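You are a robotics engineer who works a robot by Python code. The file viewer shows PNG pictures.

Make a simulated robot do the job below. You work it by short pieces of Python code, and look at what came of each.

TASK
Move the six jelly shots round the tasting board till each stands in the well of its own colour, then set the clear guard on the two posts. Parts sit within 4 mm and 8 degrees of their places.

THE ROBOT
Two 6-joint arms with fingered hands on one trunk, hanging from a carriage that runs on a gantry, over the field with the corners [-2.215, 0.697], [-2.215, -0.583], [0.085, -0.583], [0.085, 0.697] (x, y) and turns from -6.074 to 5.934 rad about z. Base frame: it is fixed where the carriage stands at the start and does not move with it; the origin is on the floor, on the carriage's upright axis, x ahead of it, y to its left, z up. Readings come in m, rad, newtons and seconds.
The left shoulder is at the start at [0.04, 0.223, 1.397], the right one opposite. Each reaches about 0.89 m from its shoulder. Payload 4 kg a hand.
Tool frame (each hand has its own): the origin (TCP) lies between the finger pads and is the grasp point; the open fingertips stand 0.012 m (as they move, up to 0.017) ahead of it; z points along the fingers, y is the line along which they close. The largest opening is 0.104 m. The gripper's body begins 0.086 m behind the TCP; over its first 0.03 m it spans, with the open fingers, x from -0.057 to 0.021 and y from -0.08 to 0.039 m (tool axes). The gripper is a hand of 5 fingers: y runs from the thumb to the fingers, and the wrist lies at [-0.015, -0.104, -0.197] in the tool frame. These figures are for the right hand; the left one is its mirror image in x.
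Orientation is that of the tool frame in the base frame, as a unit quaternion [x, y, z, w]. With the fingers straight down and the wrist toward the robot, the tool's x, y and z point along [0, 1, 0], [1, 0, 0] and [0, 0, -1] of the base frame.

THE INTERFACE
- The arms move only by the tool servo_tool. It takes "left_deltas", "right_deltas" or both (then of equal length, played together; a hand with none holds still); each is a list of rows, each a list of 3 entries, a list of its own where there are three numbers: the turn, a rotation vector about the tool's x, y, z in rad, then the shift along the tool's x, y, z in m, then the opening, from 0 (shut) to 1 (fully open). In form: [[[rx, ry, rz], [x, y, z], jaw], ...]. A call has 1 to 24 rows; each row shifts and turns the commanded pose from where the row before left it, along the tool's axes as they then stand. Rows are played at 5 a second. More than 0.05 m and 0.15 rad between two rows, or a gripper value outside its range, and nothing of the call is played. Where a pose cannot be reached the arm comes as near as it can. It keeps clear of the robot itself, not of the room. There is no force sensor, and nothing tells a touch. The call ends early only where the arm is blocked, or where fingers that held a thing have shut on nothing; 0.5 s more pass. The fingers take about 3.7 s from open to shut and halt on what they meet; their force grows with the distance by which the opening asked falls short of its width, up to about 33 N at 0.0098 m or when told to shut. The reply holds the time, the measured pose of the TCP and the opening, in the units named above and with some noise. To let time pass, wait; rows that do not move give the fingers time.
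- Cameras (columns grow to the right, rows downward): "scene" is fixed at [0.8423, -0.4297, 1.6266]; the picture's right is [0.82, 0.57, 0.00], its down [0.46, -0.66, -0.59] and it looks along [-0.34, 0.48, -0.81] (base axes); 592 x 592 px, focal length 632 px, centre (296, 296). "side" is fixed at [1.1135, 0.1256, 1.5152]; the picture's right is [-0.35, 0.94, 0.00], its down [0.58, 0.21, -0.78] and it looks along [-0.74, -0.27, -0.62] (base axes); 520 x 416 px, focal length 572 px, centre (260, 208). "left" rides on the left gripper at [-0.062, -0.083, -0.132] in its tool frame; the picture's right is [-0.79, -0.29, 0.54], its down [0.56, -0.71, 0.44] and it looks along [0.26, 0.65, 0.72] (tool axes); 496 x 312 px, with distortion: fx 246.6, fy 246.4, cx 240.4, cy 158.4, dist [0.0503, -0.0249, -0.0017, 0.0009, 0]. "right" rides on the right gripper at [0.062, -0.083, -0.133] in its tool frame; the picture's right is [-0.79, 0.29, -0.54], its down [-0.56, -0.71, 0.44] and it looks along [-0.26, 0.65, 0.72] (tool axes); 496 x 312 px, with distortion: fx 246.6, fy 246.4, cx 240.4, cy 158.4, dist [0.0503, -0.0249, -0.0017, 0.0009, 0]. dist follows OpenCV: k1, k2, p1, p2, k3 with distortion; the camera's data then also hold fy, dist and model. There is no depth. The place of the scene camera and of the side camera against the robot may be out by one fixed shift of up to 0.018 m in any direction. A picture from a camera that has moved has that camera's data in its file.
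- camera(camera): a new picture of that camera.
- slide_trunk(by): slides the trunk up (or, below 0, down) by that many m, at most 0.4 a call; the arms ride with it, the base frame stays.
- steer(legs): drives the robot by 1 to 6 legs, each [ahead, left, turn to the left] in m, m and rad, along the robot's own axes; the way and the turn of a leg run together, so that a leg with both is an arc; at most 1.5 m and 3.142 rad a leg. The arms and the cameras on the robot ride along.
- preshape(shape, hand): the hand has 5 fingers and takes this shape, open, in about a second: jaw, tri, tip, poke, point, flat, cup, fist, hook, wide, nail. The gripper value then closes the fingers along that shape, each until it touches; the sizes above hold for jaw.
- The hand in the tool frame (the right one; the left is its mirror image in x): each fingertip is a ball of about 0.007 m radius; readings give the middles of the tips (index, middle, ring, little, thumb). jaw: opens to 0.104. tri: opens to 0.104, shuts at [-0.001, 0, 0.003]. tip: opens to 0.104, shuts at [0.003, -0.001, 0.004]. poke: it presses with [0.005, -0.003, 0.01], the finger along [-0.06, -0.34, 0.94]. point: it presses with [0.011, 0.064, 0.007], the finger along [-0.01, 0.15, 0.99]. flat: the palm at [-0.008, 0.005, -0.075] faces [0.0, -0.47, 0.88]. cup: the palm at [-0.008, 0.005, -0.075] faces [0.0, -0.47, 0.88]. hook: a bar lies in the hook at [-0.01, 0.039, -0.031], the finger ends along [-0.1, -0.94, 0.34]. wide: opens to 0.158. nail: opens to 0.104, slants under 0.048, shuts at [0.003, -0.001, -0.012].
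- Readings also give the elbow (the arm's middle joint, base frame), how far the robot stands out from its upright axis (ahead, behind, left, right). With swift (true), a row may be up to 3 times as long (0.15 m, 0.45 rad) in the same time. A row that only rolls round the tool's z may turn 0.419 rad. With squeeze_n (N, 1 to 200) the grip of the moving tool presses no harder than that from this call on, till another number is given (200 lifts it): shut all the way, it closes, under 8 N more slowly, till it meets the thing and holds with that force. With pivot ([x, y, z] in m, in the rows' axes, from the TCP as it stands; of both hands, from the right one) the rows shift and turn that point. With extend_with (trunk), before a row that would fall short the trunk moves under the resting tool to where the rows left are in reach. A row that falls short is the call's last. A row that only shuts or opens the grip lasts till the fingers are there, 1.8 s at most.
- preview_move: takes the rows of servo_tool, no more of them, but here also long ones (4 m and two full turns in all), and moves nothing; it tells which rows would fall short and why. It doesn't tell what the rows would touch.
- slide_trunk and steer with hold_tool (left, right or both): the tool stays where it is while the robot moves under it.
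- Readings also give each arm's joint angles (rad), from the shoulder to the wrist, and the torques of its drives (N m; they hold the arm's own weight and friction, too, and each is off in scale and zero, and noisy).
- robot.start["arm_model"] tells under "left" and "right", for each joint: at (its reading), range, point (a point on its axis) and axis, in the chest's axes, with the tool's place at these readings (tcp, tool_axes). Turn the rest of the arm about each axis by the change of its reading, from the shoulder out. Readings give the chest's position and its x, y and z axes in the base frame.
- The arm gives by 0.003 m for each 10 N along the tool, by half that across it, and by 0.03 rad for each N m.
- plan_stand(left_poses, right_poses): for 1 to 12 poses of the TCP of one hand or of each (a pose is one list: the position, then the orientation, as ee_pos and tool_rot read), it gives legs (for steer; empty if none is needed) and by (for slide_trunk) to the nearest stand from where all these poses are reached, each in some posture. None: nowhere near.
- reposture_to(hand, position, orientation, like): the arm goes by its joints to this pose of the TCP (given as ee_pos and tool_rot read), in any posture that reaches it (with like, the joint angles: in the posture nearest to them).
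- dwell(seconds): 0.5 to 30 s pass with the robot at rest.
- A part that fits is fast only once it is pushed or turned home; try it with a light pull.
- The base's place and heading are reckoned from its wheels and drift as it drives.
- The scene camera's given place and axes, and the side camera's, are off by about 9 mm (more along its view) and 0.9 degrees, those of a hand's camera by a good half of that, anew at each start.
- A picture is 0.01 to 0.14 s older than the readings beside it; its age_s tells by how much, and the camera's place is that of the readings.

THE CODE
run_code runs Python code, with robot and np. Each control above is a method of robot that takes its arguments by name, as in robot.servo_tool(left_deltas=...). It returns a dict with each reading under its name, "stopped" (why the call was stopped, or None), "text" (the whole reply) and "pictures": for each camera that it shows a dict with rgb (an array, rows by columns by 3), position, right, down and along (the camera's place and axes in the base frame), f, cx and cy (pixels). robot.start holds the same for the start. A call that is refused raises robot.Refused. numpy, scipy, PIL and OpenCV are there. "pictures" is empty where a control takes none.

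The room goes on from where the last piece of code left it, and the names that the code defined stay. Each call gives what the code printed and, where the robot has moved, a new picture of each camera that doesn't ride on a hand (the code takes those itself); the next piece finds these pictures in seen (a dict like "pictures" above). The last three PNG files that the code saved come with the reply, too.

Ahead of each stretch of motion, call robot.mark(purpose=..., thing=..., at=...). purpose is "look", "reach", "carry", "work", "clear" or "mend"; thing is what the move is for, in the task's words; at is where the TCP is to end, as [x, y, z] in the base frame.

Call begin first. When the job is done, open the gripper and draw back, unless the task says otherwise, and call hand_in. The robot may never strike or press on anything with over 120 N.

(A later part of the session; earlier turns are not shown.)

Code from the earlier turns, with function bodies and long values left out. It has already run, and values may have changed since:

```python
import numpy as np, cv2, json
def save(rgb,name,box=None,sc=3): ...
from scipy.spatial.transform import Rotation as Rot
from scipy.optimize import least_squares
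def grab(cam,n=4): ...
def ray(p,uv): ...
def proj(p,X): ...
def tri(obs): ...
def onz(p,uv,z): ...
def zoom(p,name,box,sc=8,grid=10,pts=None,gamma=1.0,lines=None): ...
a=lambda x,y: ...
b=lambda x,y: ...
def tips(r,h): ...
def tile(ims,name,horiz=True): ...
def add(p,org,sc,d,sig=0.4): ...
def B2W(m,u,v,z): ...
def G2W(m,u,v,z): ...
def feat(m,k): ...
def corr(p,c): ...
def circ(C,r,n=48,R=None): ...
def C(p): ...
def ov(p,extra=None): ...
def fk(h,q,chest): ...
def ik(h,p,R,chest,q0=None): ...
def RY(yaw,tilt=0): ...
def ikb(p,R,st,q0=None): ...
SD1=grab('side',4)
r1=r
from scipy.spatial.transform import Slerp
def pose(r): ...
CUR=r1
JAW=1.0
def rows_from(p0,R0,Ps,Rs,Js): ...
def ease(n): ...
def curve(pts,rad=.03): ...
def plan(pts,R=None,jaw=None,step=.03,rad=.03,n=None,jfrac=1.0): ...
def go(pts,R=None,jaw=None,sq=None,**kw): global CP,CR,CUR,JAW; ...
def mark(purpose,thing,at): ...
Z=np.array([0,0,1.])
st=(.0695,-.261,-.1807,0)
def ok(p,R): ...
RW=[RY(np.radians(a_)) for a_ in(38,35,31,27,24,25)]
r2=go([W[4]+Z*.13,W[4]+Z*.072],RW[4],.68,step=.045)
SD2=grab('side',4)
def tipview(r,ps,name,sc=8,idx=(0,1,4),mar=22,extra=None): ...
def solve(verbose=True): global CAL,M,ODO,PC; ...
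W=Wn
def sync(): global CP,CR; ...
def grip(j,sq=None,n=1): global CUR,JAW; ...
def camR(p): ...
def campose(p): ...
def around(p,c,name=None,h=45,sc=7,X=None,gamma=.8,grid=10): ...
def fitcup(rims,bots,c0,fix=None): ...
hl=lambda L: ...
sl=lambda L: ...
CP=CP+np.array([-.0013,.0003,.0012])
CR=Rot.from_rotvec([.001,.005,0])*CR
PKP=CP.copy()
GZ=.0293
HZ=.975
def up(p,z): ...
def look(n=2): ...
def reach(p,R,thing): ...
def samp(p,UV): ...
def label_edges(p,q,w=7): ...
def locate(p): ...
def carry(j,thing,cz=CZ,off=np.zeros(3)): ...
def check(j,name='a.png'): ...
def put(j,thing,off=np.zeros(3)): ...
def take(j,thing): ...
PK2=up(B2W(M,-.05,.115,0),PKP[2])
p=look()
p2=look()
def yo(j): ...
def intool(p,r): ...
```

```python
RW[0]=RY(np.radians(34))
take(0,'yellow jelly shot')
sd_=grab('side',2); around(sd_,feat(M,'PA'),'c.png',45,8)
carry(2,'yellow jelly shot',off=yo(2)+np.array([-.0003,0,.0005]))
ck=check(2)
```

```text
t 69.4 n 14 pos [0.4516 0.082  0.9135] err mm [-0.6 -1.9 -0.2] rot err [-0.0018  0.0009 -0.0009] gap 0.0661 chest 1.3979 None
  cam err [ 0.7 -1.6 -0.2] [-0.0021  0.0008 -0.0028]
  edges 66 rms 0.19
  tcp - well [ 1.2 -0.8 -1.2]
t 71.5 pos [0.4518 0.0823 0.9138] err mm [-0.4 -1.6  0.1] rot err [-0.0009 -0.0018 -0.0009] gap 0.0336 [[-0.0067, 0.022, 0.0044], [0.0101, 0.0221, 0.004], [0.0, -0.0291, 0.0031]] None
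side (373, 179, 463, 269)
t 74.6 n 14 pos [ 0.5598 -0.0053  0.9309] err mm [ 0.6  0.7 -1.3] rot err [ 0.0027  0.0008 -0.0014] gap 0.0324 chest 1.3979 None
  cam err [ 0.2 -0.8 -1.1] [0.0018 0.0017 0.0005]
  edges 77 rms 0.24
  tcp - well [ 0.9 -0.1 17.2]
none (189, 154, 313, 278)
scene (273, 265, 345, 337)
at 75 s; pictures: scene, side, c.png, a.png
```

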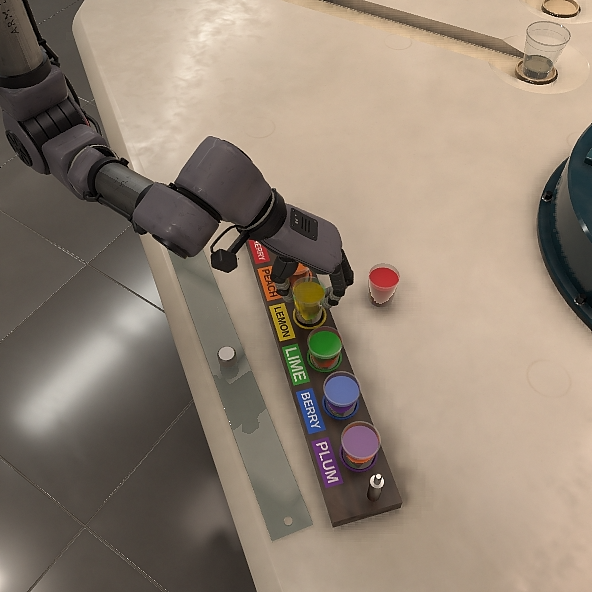

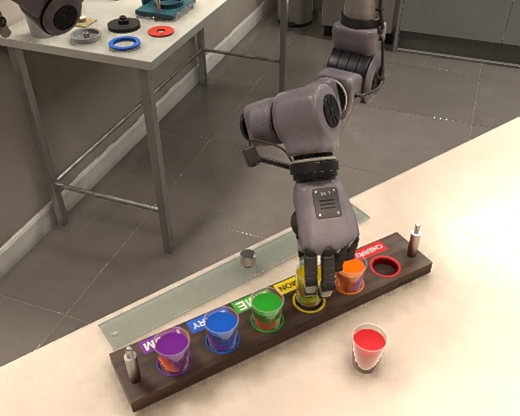

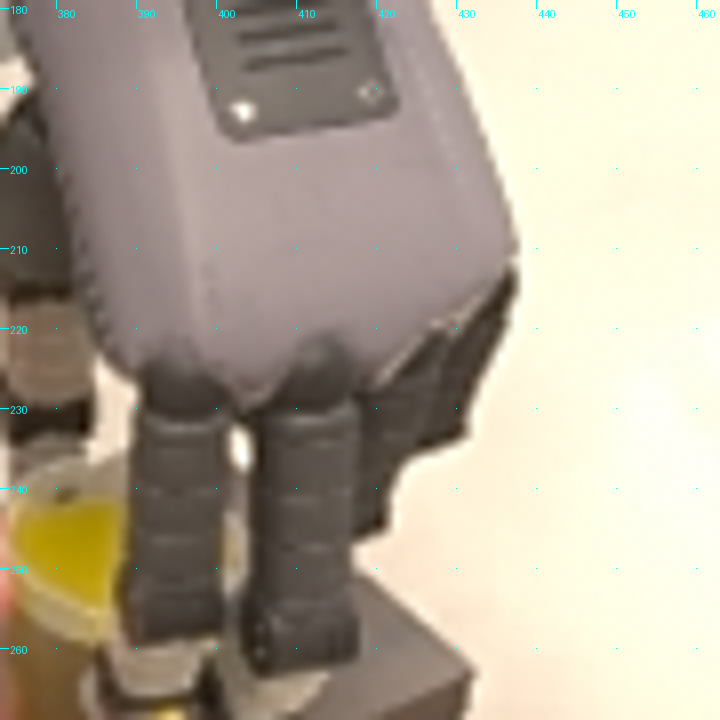

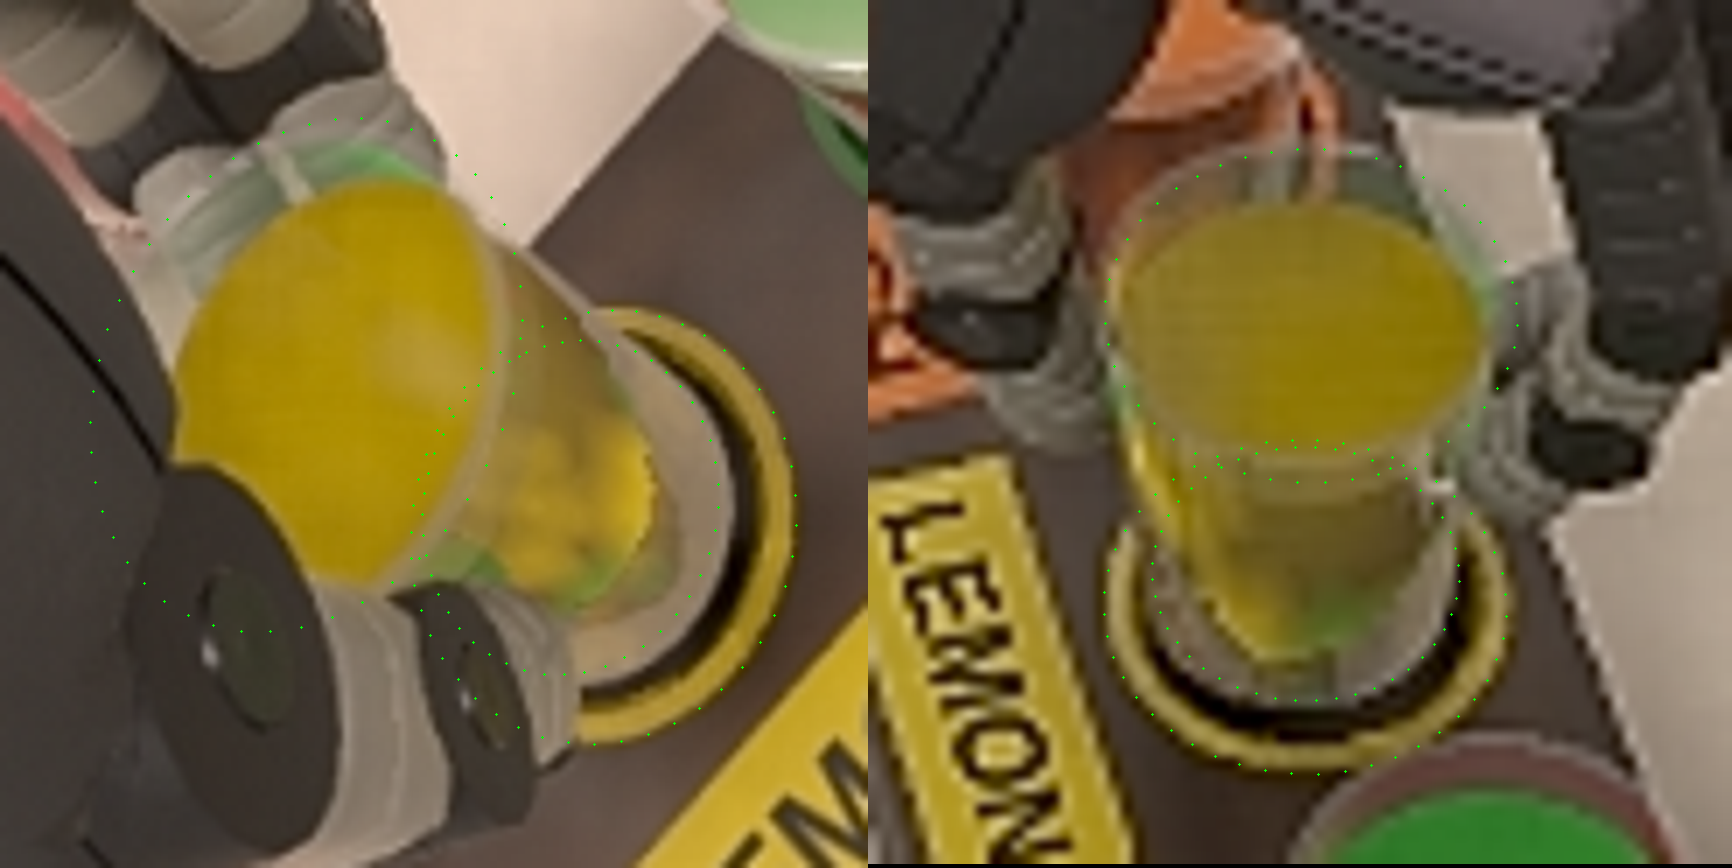

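```python
put(2,'yellow jelly shot',yo(2)+np.array([-.0003,0,.0005])+RW[2].apply([0,.0009,0]))
reach(PK2,RW[2],'red jelly shot')
p=look(); around(p,CP-Z*.01,'c.png',62,5,circ(CP+Z*.011,.0228),grid=0)
grip(0,4.5); assert .028<CUR['left_finger_gap']<.046
carry(0,'red jelly shot',cz=.987,off=yo(0)+np.array([0,.0005,.0008]))
ck=check(0)
```

```text
t 75.7 n 4 pos [ 0.5607 -0.0066  0.9131] err mm [ 0.7 -1.1 -0.6] rot err [ 0.0027  0.0008 -0.0014] gap 0.0324 chest 1.398 None
  cam err [-0.1 -0.6 -0.5] [ 0.0023 -0.0001  0.0011]
t 77.3 pos [ 0.5606 -0.0066  0.9131] err mm [ 0.6 -1.1 -0.6] rot err [ 0.0017 -0.001  -0.0014] gap 0.0649 [[-0.0096, 0.0388, 0.0043], [0.0096, 0.0384, 0.0043], [0.0003, -0.0404, 0.0031]] None
  cam err [-0.2 -0.6 -0.4] [ 0.002  -0.0001  0.001 ]
  edges 74 rms 0.25
  tcp - well [ 1.7  0.2 -0.6]
none (189, 155, 313, 279)
  edges 71 rms 0.35
  tcp - well [ 1.6  0.2 -0.6]
none (189, 155, 313, 279)
t 79.7 n 10 pos [0.6207 0.0915 0.9035] err mm [-0.5 -0.4  0.9] rot err [ 0.0027  0.0008 -0.0014] gap 0.0668 chest 1.3979 None
  cam err [0.1 0.1 0.2] [ 0.0017  0.0018 -0.0002]
left (187, 151, 311, 275)
t 81.8 pos [0.6209 0.0915 0.9035] err mm [-0.3 -0.4  0.9] rot err [ 0.0017 -0.001  -0.0014] gap 0.0338 [[-0.0069, 0.0224, 0.004], [0.01, 0.0228, 0.0044], [-0.0006, -0.0276, 0.0032]] None
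t 85.2 n 15 pos [0.4514 0.0839 0.9318] err mm [-0.8 -0.5 -0.7] rot err [ 0.      0.     -0.0036] gap 0.0351 chest 1.3979 None
  cam err [ 1.1  0.3 -0.9] [-0.0002 -0.0006 -0.0043]
  edges 71 rms 0.20
  tcp - well [ 0.7  0.6 17.6]
none (190, 154, 314, 278)
scene (247, 191, 319, 263)
at 85 s; pictures: scene, side, b.png, c.png, a.png
```

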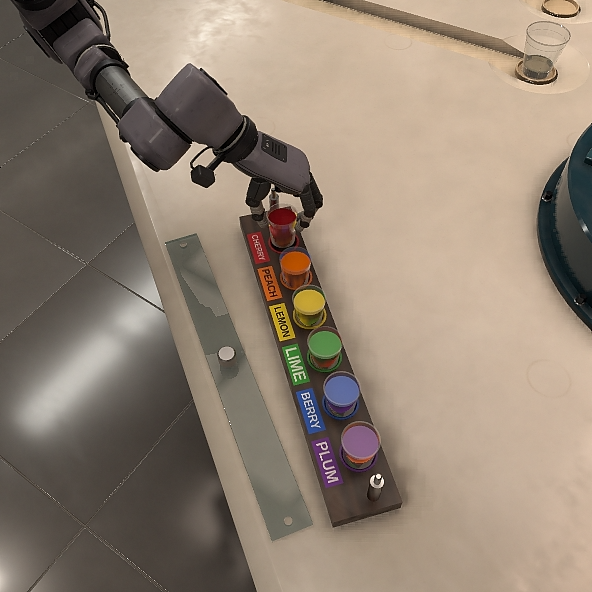

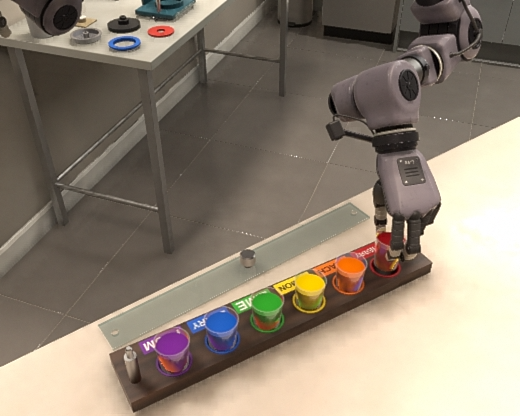

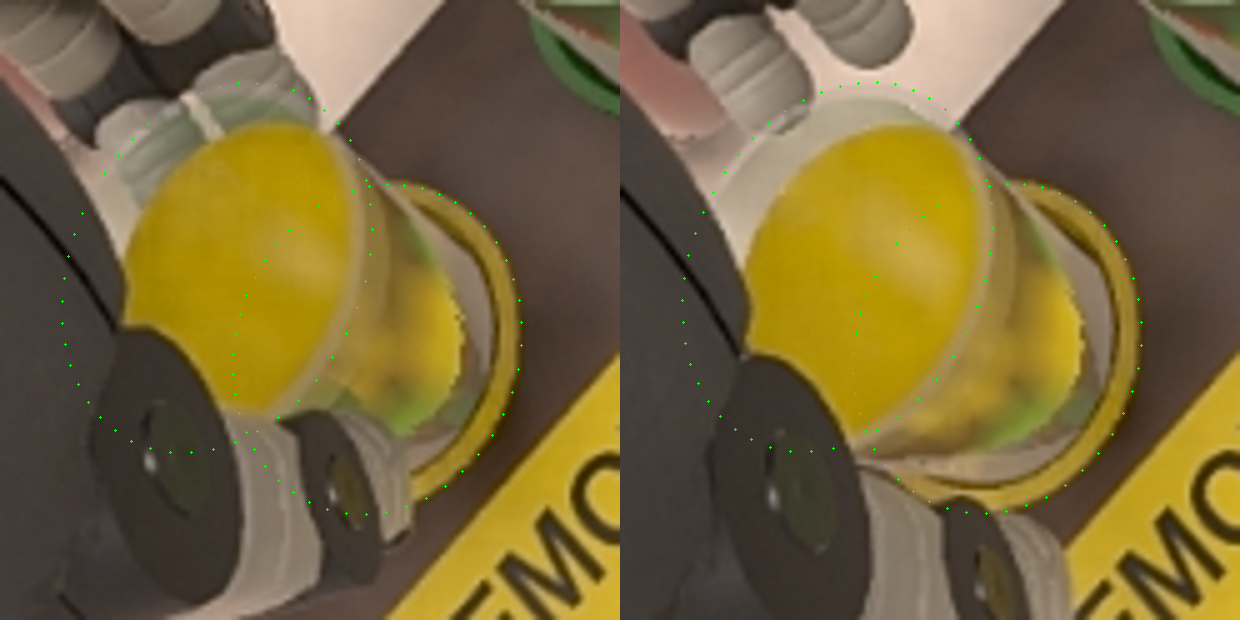

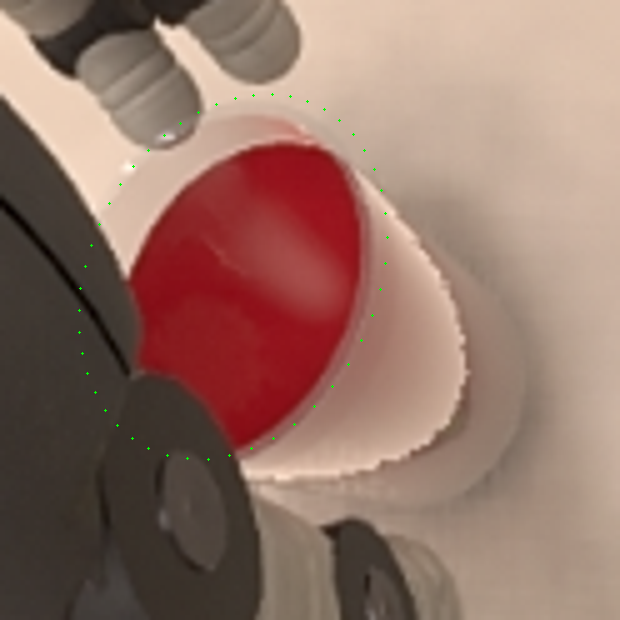

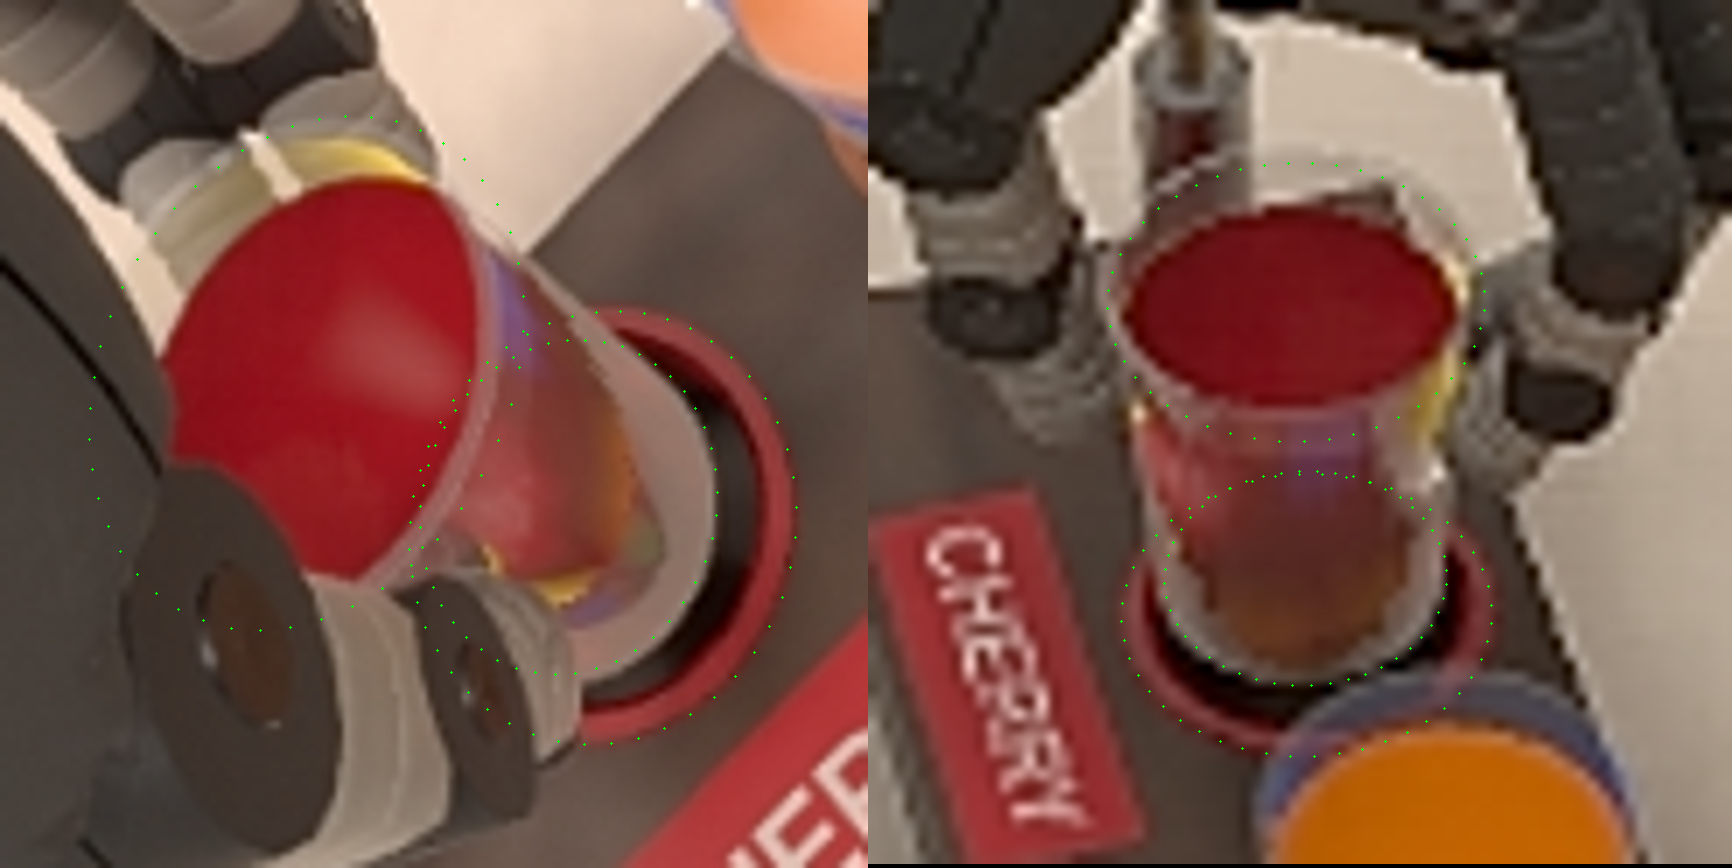

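```python
put(0,'red jelly shot',yo(0)+np.array([0,.0005,.0006])+RW[0].apply([-.0007,.0004,0]))
K0=feat(M,'K'); K1=B2W(M,0,0,M['sh']+M['kh']); dy=M['yaw']-M['gyaw']; print(K0,K1,dy)
for a_ in(10,0,-10,-20,-34,-45):
    o=[]
    for p,yy in((K0-Z*.008,0),(K0+Z*.09,0),(K1+Z*.03,dy),(K1-Z*.01,dy)):
        R=RY(np.radians(a_)+yy); o.append((ok(p,R),np.round(ikb(p,R,st)[0][[0,1,3,5]],2).tolist()))
    print(a_,o)
```

```text
t 86.5 n 4 pos [0.4536 0.0839 0.9136] err mm [ 0.7 -0.1 -0.2] rot err [ 0.      0.     -0.0036] gap 0.0339 chest 1.3979 None
  cam err [ 0.7 -0.3  0.6] [-0.0005  0.0012 -0.0041]
t 88.0 pos [0.4536 0.0839 0.9139] err mm [ 0.7 -0.1  0.1] rot err [ 0.      0.     -0.0036] gap 0.0662 [[-0.0085, 0.0392, 0.0039], [0.0107, 0.0389, 0.0037], [-0.0001, -0.0403, 0.0035]] None
  cam err [ 0.7 -0.3  0.9] [-0.0006  0.001  -0.0042]
  edges 70 rms 0.18
  tcp - well [ 2.4 -0.1 -0.4]
none (188, 156, 312, 280)
  edges 66 rms 0.19
  tcp - well [ 2.5 -0.  -0.1]
none (189, 156, 313, 280)
[ 0.5036 -0.1223  0.8901] [ 0.5858 -0.0284  0.958 ] -0.10219407851399298
10 [('body', [-0.23, -0.34, 1.89, -1.02]), ('body', [-0.15, -0.47, 2.14, -1.29]), ('OK', [0.02, 0.11, 2.05, -1.44]), ('OK', [-0.02, 0.1, 1.95, -1.31])]
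0 [('body', [-0.23, -0.29, 1.93, -1.04]), ('body', [-0.15, -0.4, 2.19, -1.35]), ('OK', [0.01, 0.19, 2.07, -1.42]), ('OK', [-0.03, 0.17, 1.97, -1.3])]
-10 [('body', [-0.23, -0.22, 1.97, -1.08]), ('body', [-0.14, -0.31, 2.22, -1.41]), ('OK', [-0.0, 0.28, 2.07, -1.41]), ('OK', [-0.03, 0.25, 1.98, -1.29])]
-20 [('OK', [-0.22, -0.16, 1.99, -1.14]), ('body', [-0.14, -0.22, 2.24, -1.47]), ('OK', [-0.0, 0.36, 2.07, -1.39]), ('OK', [-0.03, 0.32, 1.97, -1.28])]
-34 [('OK', [-0.2, -0.05, 2.0, -1.22]), ('OK', [-0.12, -0.08, 2.25, -1.54]), ('OK', [0.02, 0.46, 2.03, -1.38]), ('OK', [-0.0, 0.41, 1.94, -1.3])]
-45 [('OK', [-0.17, 0.02, 1.99, -1.28]), ('OK', [-0.1, 0.03, 2.24, -1.59]), ('OK', [0.06, 0.51, 1.99, -1.41]), ('OK', [0.04, 0.46, 1.9, -1.34])]
at 88 s; pictures: scene, side, b.png
```

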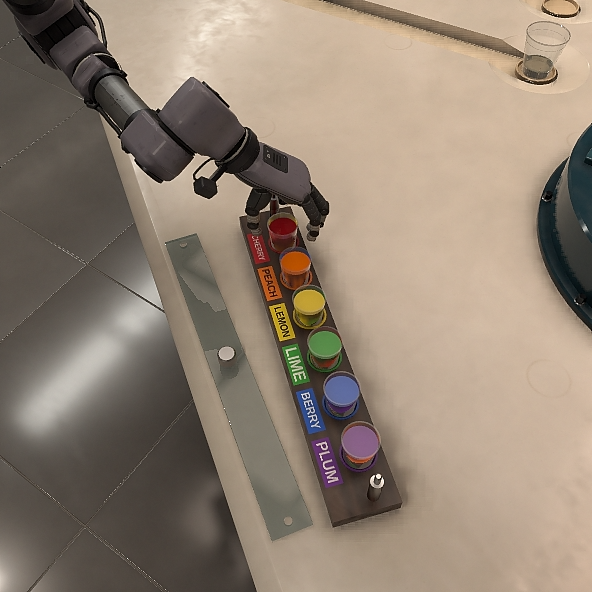

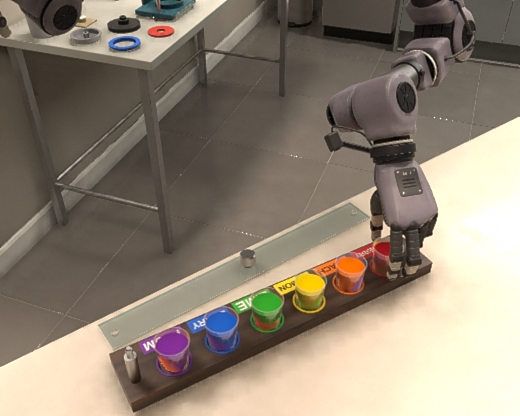

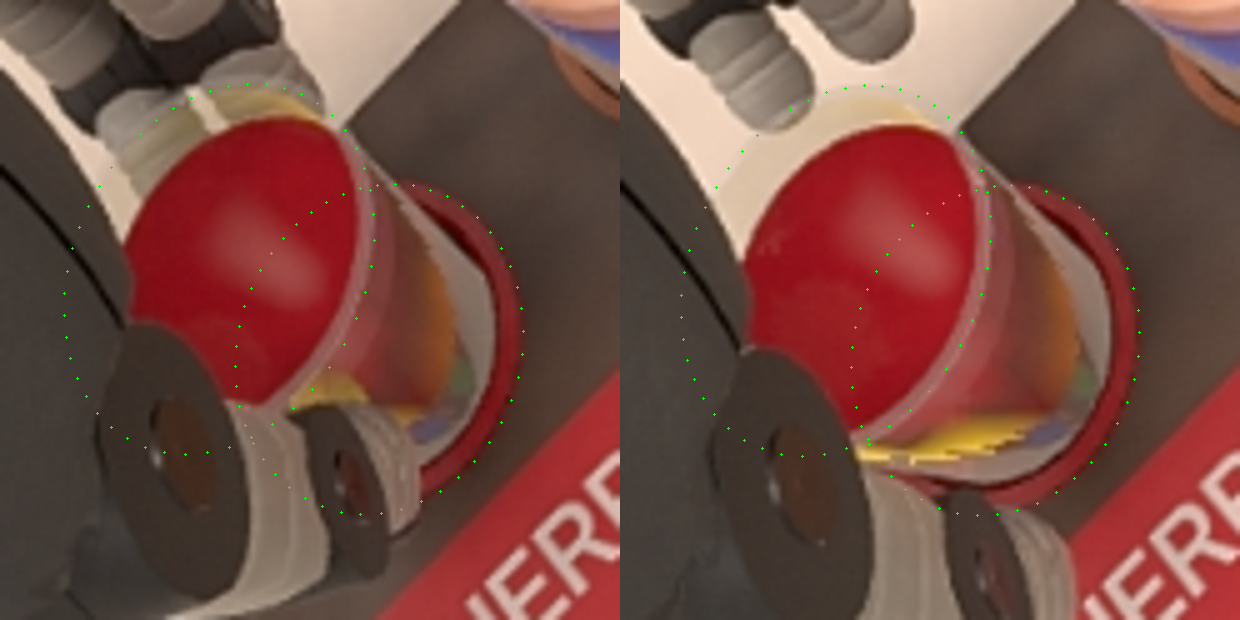

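```python
def plan(pts,R=None,jaw=None,step=.03,rad=.03,n=None,jwin=(0,1),rwin=(0,1)):
    R=CR if R is None else R; jaw=JAW if jaw is None else jaw
    out,L=curve([CP]+list(pts),rad); ang=(CR.inv()*R).magnitude()
    n=n or int(min(24,max(2,np.ceil(1.5*L[-1]/step),np.ceil(1.5*ang/(rwin[1]-rwin[0])/.14))))
    e=ease(n); Ps=np.array([np.interp(e*L[-1],L,out[:,k]) for k in range(3)]).T
    win=lambda w:np.clip((e-w[0])/(w[1]-w[0]),0,1)
    Rs=Slerp([0,1],Rot.concatenate([CR,R]))(win(rwin)); Js=JAW+(jaw-JAW)*win(jwin)
    return rows_from(CP,CR,Ps,[Rs[i] for i in range(n)],Js),Ps[-1],R,jaw
RK=RY(M['gyaw']); PG=up(K0,.8858)+RK.apply([-.0003,.0005,0])+np.array([-.0006,.0004,0])
mark('reach','clear guard',PG)
go([up(CP,HZ),up(PG,.965),PG],RK,.48,step=.035,rad=.025,jwin=(.2,.7),rwin=(.06,.8))
Lk=look(3); q,(tp,tR)=locate(Lk); print((tp-K0)*1e3)
SCk=grab('scene',4);SDk=grab('side',4)
X=np.vstack([circ(K0,.012),circ(K0-Z*.016,.012),circ(feat(M,'HB'),.006,16)]+[feat(M,k)[None] for k in('GBn','GBf')])
zoom(Lk,'a.png',(170,0,496,312),4,grid=0,pts=proj(q,X))
tile([around(p_,K0,None,40,9,X) for p_ in(SCk,SDk)],'b.png')
```

```text
t 91.8 n 18 pos [ 0.5038 -0.1224  0.8832] err mm [ 0.6 -0.  -2.6] rot err [ 0.0008  0.0027 -0.0013] gap 0.0502 chest 1.3979 None
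  cam err [ 0.5  0.5 -0.7] [0.0001 0.0027 0.0018]
  edges 10 rms 0.72
[ 0.4864 -0.1606 -4.551 ]
scene (186, 313, 266, 393)
side (207, 214, 287, 294)
at 92 s; pictures: scene, side, a.png, b.png
```

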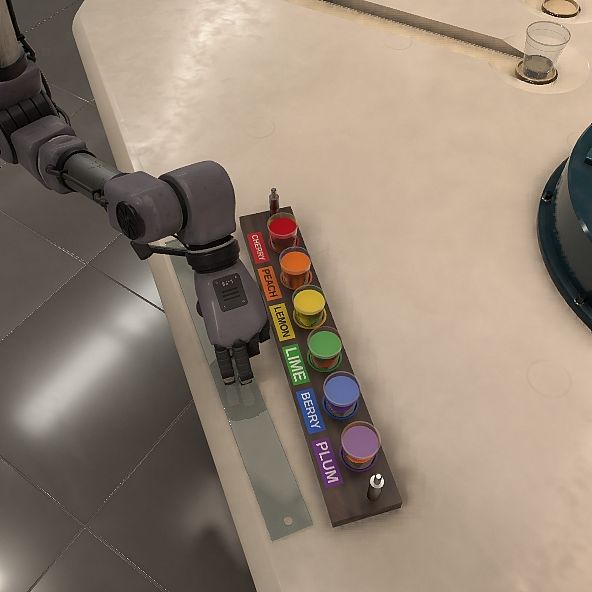

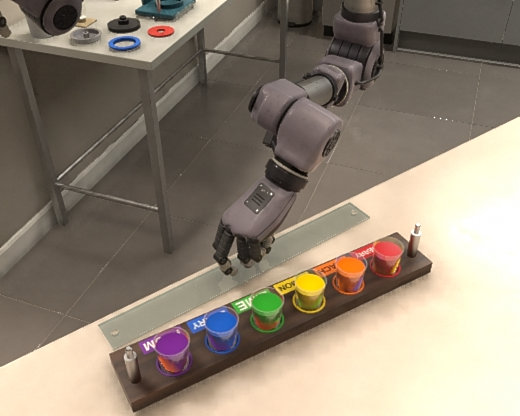

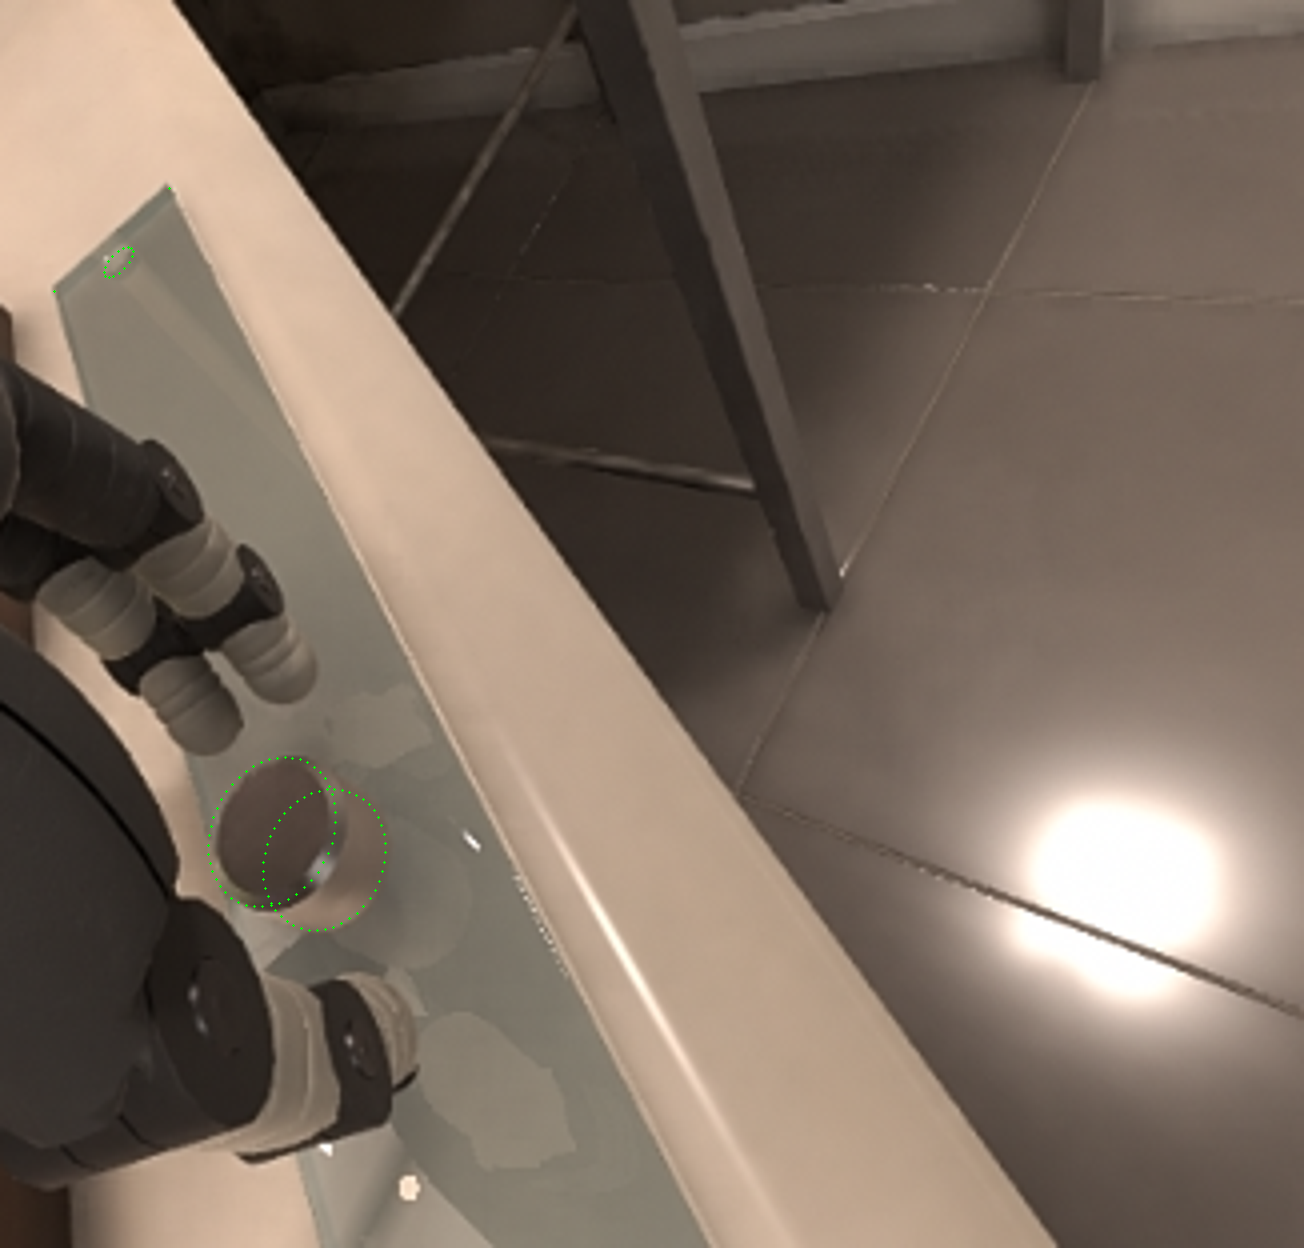

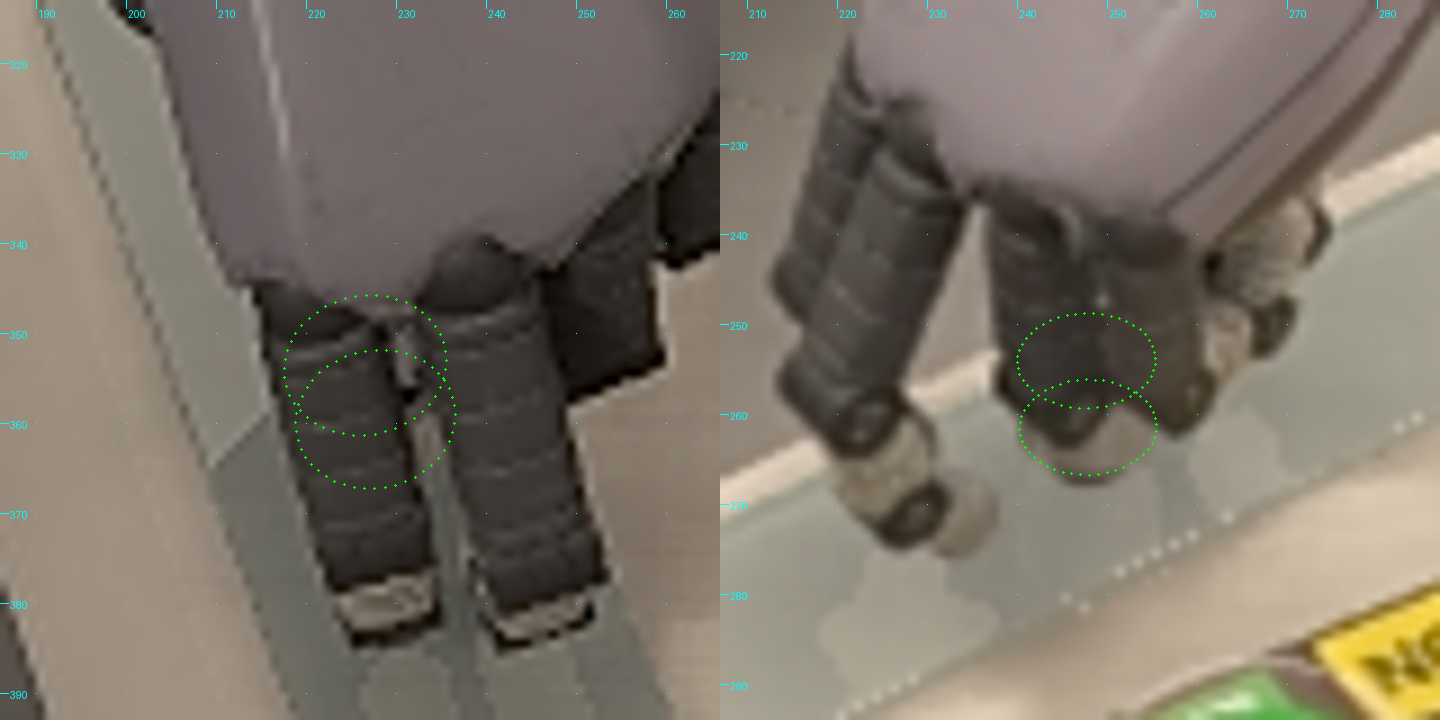

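```python
grip(0,12)
Lk2=look(3);SCk2=grab('scene',3);SDk2=grab('side',3)
zoom(Lk2,'a.png',(170,20,370,312),4,grid=0,pts=proj(q,X))
Xg=np.vstack([circ(feat(M,'H'+e),.006,16) for e in'AB']+[feat(M,k)[None] for k in('GBn','GBf','GAn','GAf')])
tile([around(SCk2,feat(M,'HB'),None,30,8,Xg),around(SDk2,feat(M,'HB'),None,30,8,Xg),around(SDk2,feat(M,'HA'),None,30,8,Xg)],'b.png')
```

```text
t 94.1 pos [ 0.5037 -0.1224  0.8832] err mm [ 0.5 -0.  -2.6] rot err [ 0.      0.     -0.0013] gap 0.0181 [[-0.007, 0.0151, 0.0036], [0.0102, 0.0132, 0.0041], [-0.0005, -0.018, 0.0028]] None
  cam err [ 0.4  0.5 -0.5] [-0.0005  0.0012  0.0019]
scene (258, 490, 318, 550)
side (85, 302, 145, 362)
side (323, 182, 383, 242)
at 94 s; pictures: scene, side, a.png, b.png
```

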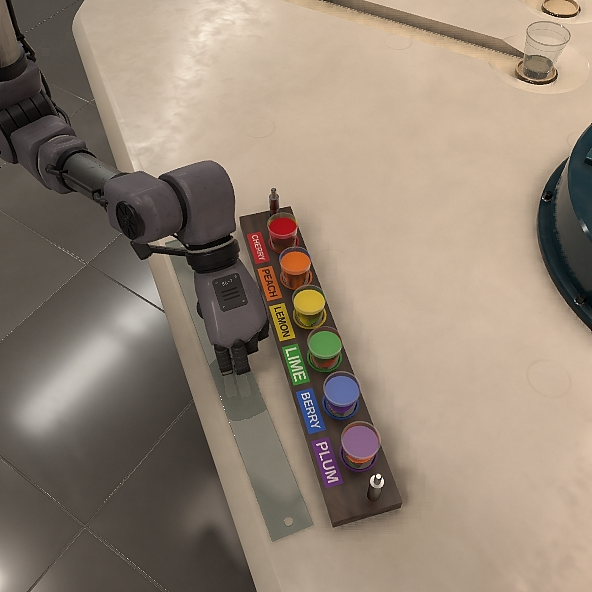

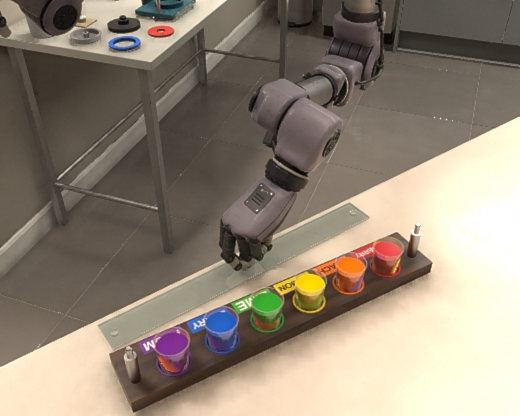

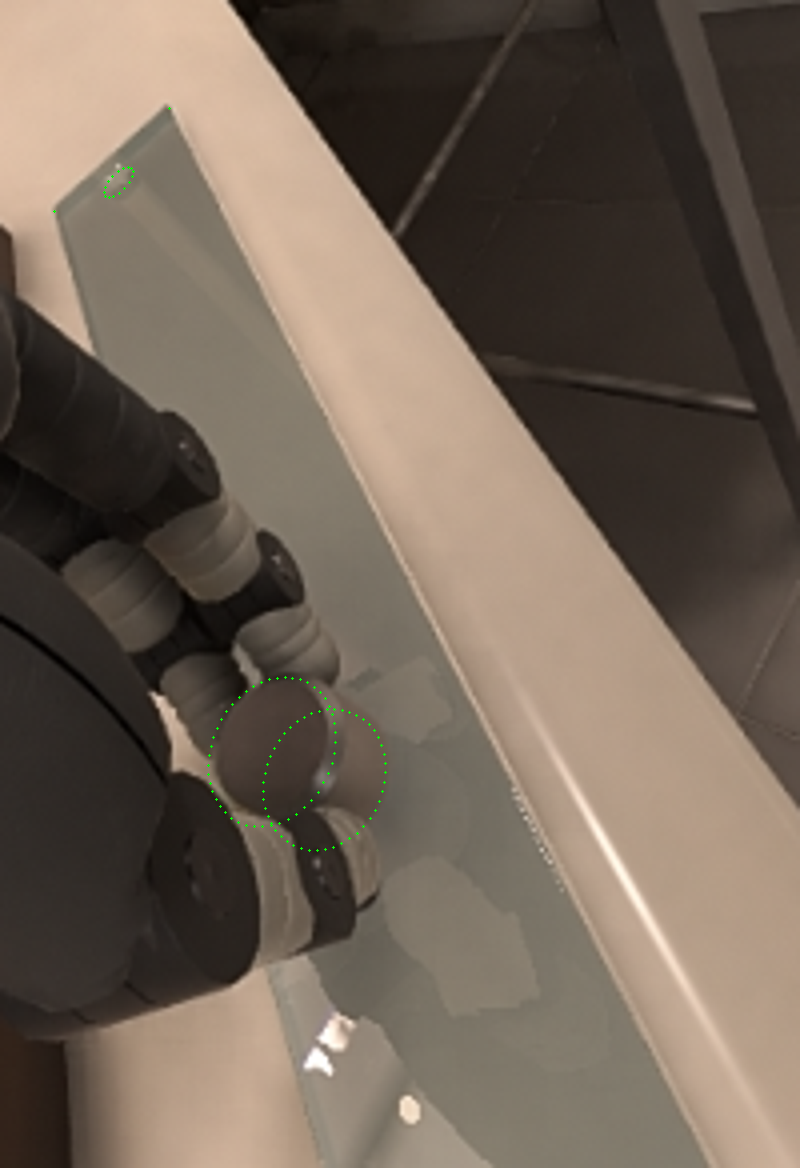

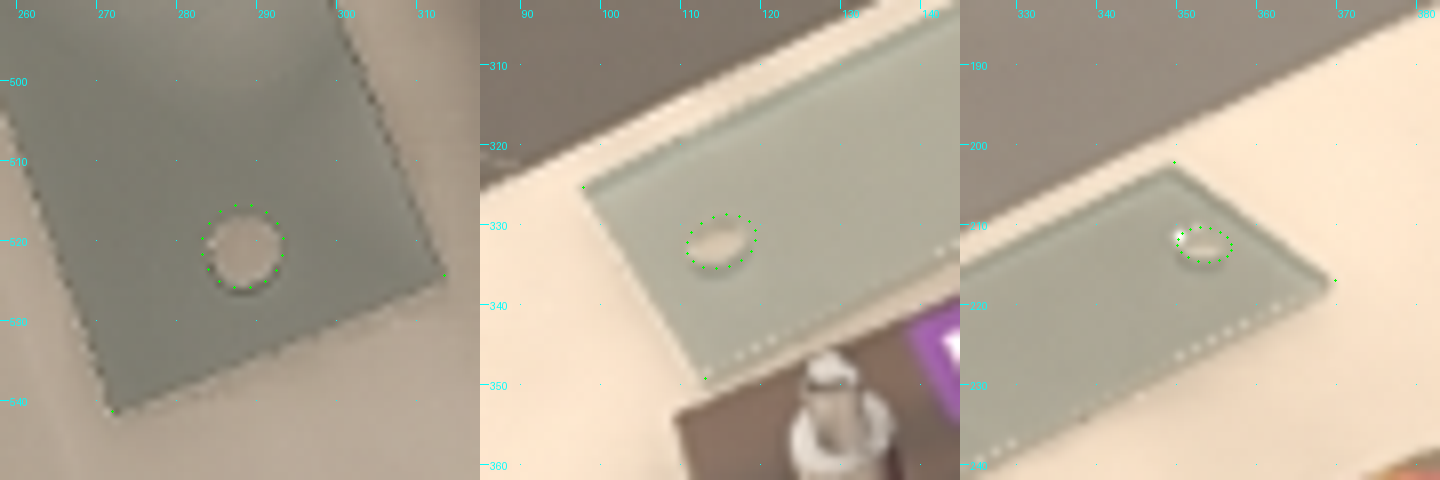

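```python
PF=PG+(K1-K0); RF=RY(M['yaw'])
mark('carry','clear guard',PF)
go([CP+Z*.103],RK,step=.02)
def gpose(dp=np.zeros(3),rv=np.zeros(3)):
    dR=CR*RK.inv(); c=CP+dR.apply(G2W(M,0,0,M['gt']*.6)-PG)+dp
    return c,Rot.from_rotvec(rv)*dR*Rot.from_rotvec([0,0,M['gyaw']])
def gpts(c,R):
    return np.vstack([circ(c+R.apply([sg*M['pd'],0,0]),.006,12,R) for sg in(-1,1)]+[c+R.apply([[a_*M['GL'],b_*M['GW'],0] for a_ in(-1,1) for b_ in(-1,1)])])
def gview(c,R,ps,name='b.png',h=28,sc=10):
    Xg=gpts(c,R); hA,hB=c+R.apply([-M['pd'],0,0]),c+R.apply([M['pd'],0,0]); L_,S_,D_=ps
    tile([tile([around(S_,hB,None,h,sc,Xg),around(D_,hB,None,h,sc,Xg),around(L_,hB,None,h,sc,Xg)],None),tile([around(S_,hA,None,h,sc,Xg),around(D_,hA,None,h,sc,Xg),around(L_,c+Z*.018,None,h,sc,circ(c+R.apply(Z*(M['kh']-.002)),.012))],None)],name,False)
G1=(look(3),grab('scene',4),grab('side',4))
gview(*gpose(),G1)
```

```text
t 96.2 n 8 pos [ 0.5034 -0.1225  0.9875] err mm [ 0.2 -0.1 -1.3] rot err [ 0.0008  0.0027 -0.0013] gap 0.0181 chest 1.3979 None
  cam err [ 0.9 -1.2 -1.3] [-0.0001  0.0017 -0.0017]
scene (258, 463, 314, 519)
side (74, 252, 130, 308)
left (170, 38, 226, 94)
scene (144, 169, 200, 225)
side (331, 136, 387, 192)
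left (213, 183, 269, 239)
at 96 s; pictures: scene, side, b.png
```

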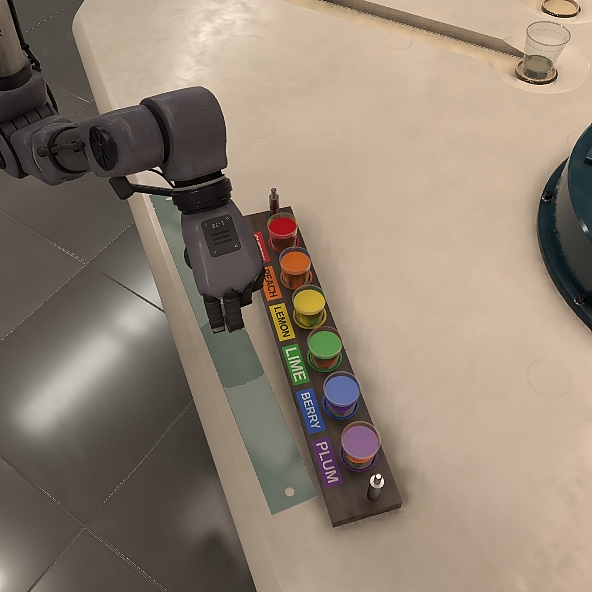

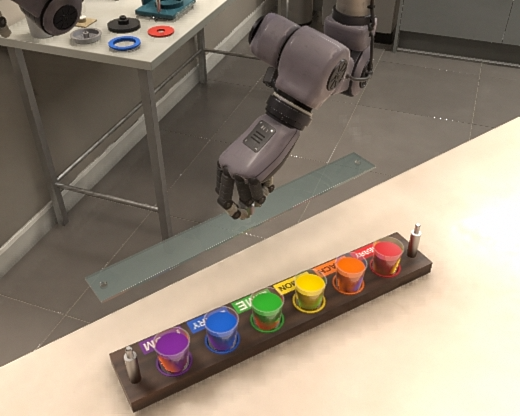

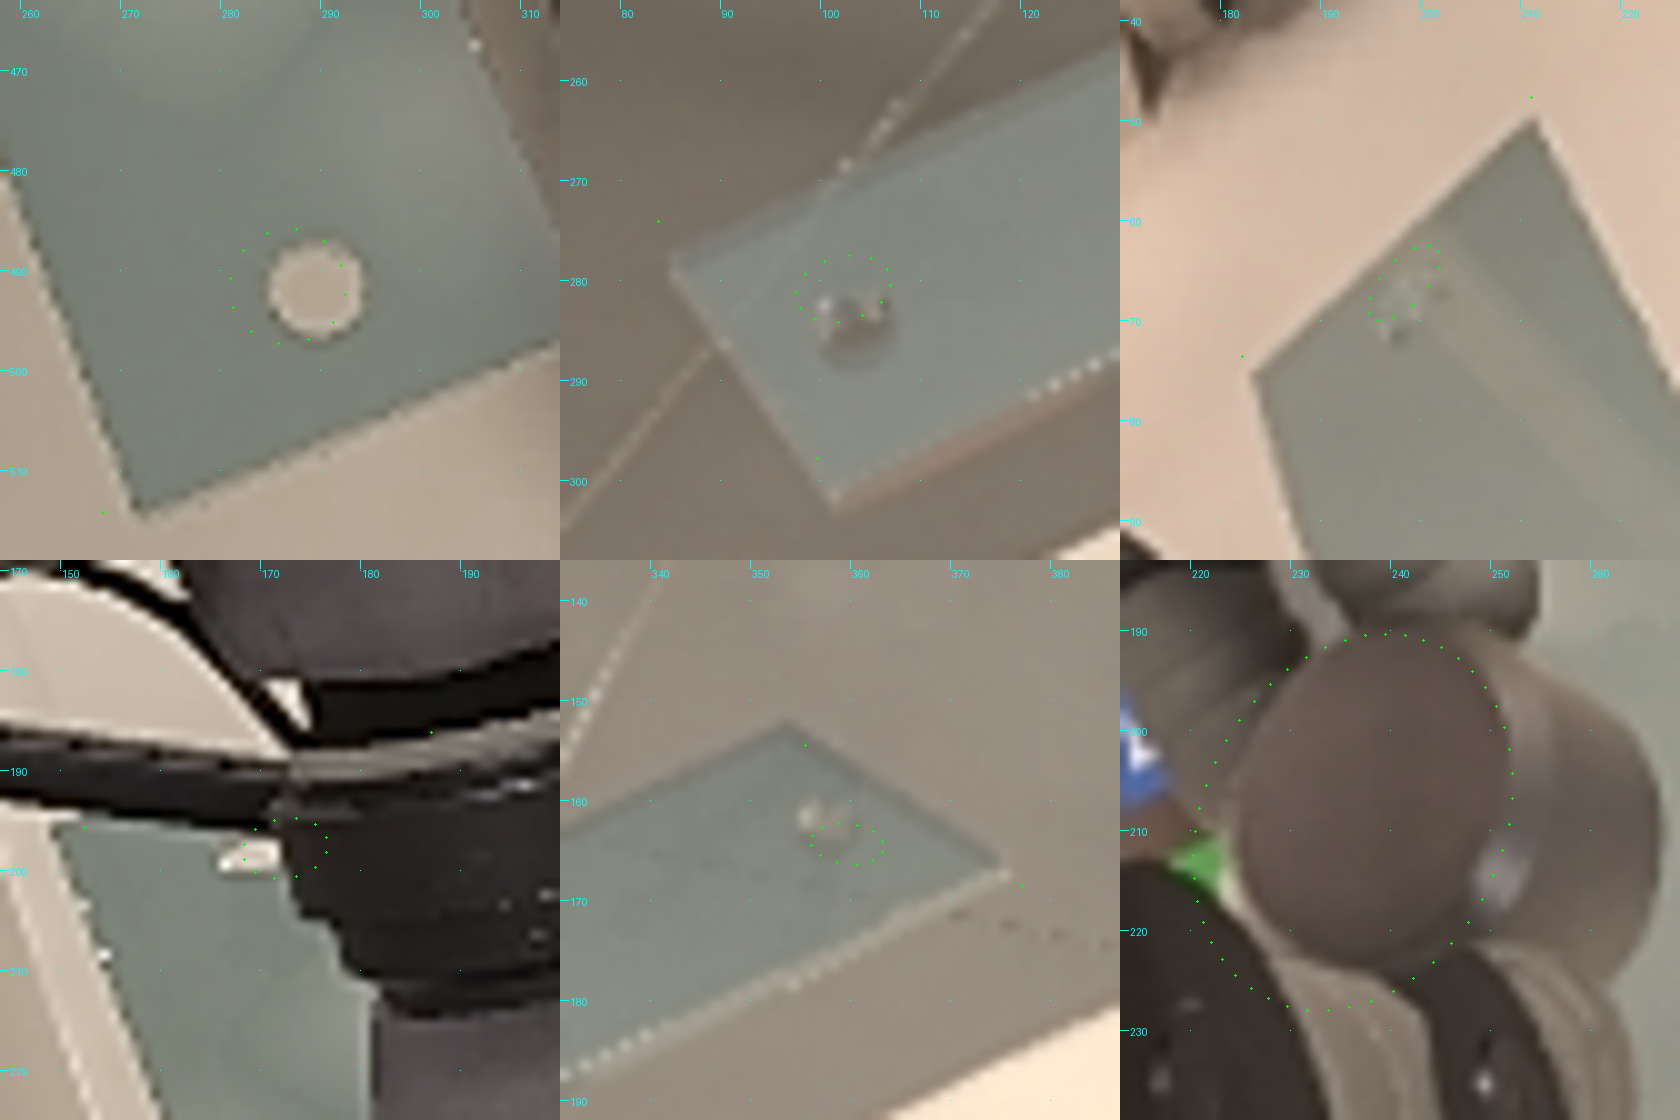

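```python
def gloc(k):
    sg=lambda c:-1 if c in 'An' else 1
    return np.array([sg(k[1])*M['pd'],0,0]) if k[0]=='H' else np.array([sg(k[1])*M['GL'],sg(k[2])*M['GW'],0])
def gfit(obs,c0,R0):
    def f(x):
        R=Rot.from_rotvec(x[3:])*R0
        return np.r_[np.concatenate([(proj(C(p),c0+x[:3]+R.apply(gloc(k)))[0]-uv)/sg for p,k,uv,sg in obs]),x[:3]/.003,x[3:]/.03]
    so=least_squares(f,np.zeros(6),x_scale=.001); sd=np.sqrt(np.diag(np.linalg.inv(so.jac.T@so.jac)))
    print('d',so.x,'sd',sd); print(np.round(so.fun[:-6],1))
    return c0+so.x[:3],Rot.from_rotvec(so.x[3:])*R0
def ob(p,org,sc,sg=.4,**d): return [(p,k,np.array(org)+np.array(v)/sc,sg) for k,v in d.items()]
L_,S_,D_=G1
o=ob(S_,(258,463),10,HB=(316,289),GBn=(138,521))+ob(D_,(74,252),10,HB=(294,329),GBn=(107,263),GBf=(272,503))+ob(L_,(170,38),10,.8,GBn=(414,119),GBf=(129,376))+ob(S_,(144,169),10,.8,HA=(259,285),GAn=(50,265))+ob(D_,(331,136),10,HA=(268,267),GAn=(226,158),GAf=(448,308))
gc,gR=gfit(o,*gpose())
GT=B2W(M,0,M['pv'],M['sh']+M['gt']*.6); GRT=Rot.from_rotvec([0,0,M['yaw']])
print('guard rot in own axes',(Rot.from_rotvec([0,0,M['gyaw']]).inv()*gR).as_rotvec())
def target(gc,gR,dz,roll=0.):
    rv=GRT.inv().apply((GRT*gR.inv()).as_rotvec()); rv[0]*=roll; dR=Rot.from_rotvec(GRT.apply(rv))
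    return GT+Z*dz+dR.apply(CP-gc),dR*CR,dR
pt,Rt,dR=target(gc,gR,.023,.5); print(pt,(Rt*RF.inv()).as_rotvec())
mark('carry','clear guard',pt-Z*.023)
go([up(pt,CP[2]+.002),pt],Rt,step=.018,rad=.012,rwin=(0,.85))
gc2,gR2=GT+Z*.023,dR*gR
G2=(look(4),grab('scene',6),grab('side',6))
gview(gc2,gR2,G2,h=32,sc=9)
```

```text
d [ 0.0004 -0.0007 -0.0008 -0.0083  0.022   0.0149] sd [0.0003 0.0002 0.0003 0.0098 0.0066 0.001 ]
[ 0.5  1.3  0.   0.1  0.  -0.8 -0.3 -1.1  0.2 -0.6 -0.6  1.7  0.1  2.3  0.   0.3  0.7  0.1  0.5 -0.9  0.1  1.2 -0.7 -0.7]
guard rot in own axes [-0.0192  0.0136  0.0149]
[ 0.5849 -0.0276  0.9775] [-0.0013 -0.016  -0.0149]
t 99.1 n 12 pos [ 0.5853 -0.0275  0.9764] err mm [ 0.4  0.1 -1.1] rot err [ 0.0026 -0.0011 -0.0032] gap 0.0181 chest 1.3979 None
  cam err [-0.6  0.5 -0.4] [ 0.0006  0.0007 -0.0048]
scene (347, 441, 411, 505)
side (95, 311, 159, 375)
left (166, 37, 230, 101)
scene (241, 152, 305, 216)
side (387, 187, 451, 251)
left (210, 176, 274, 240)
at 99 s; pictures: scene, side, b.png
```

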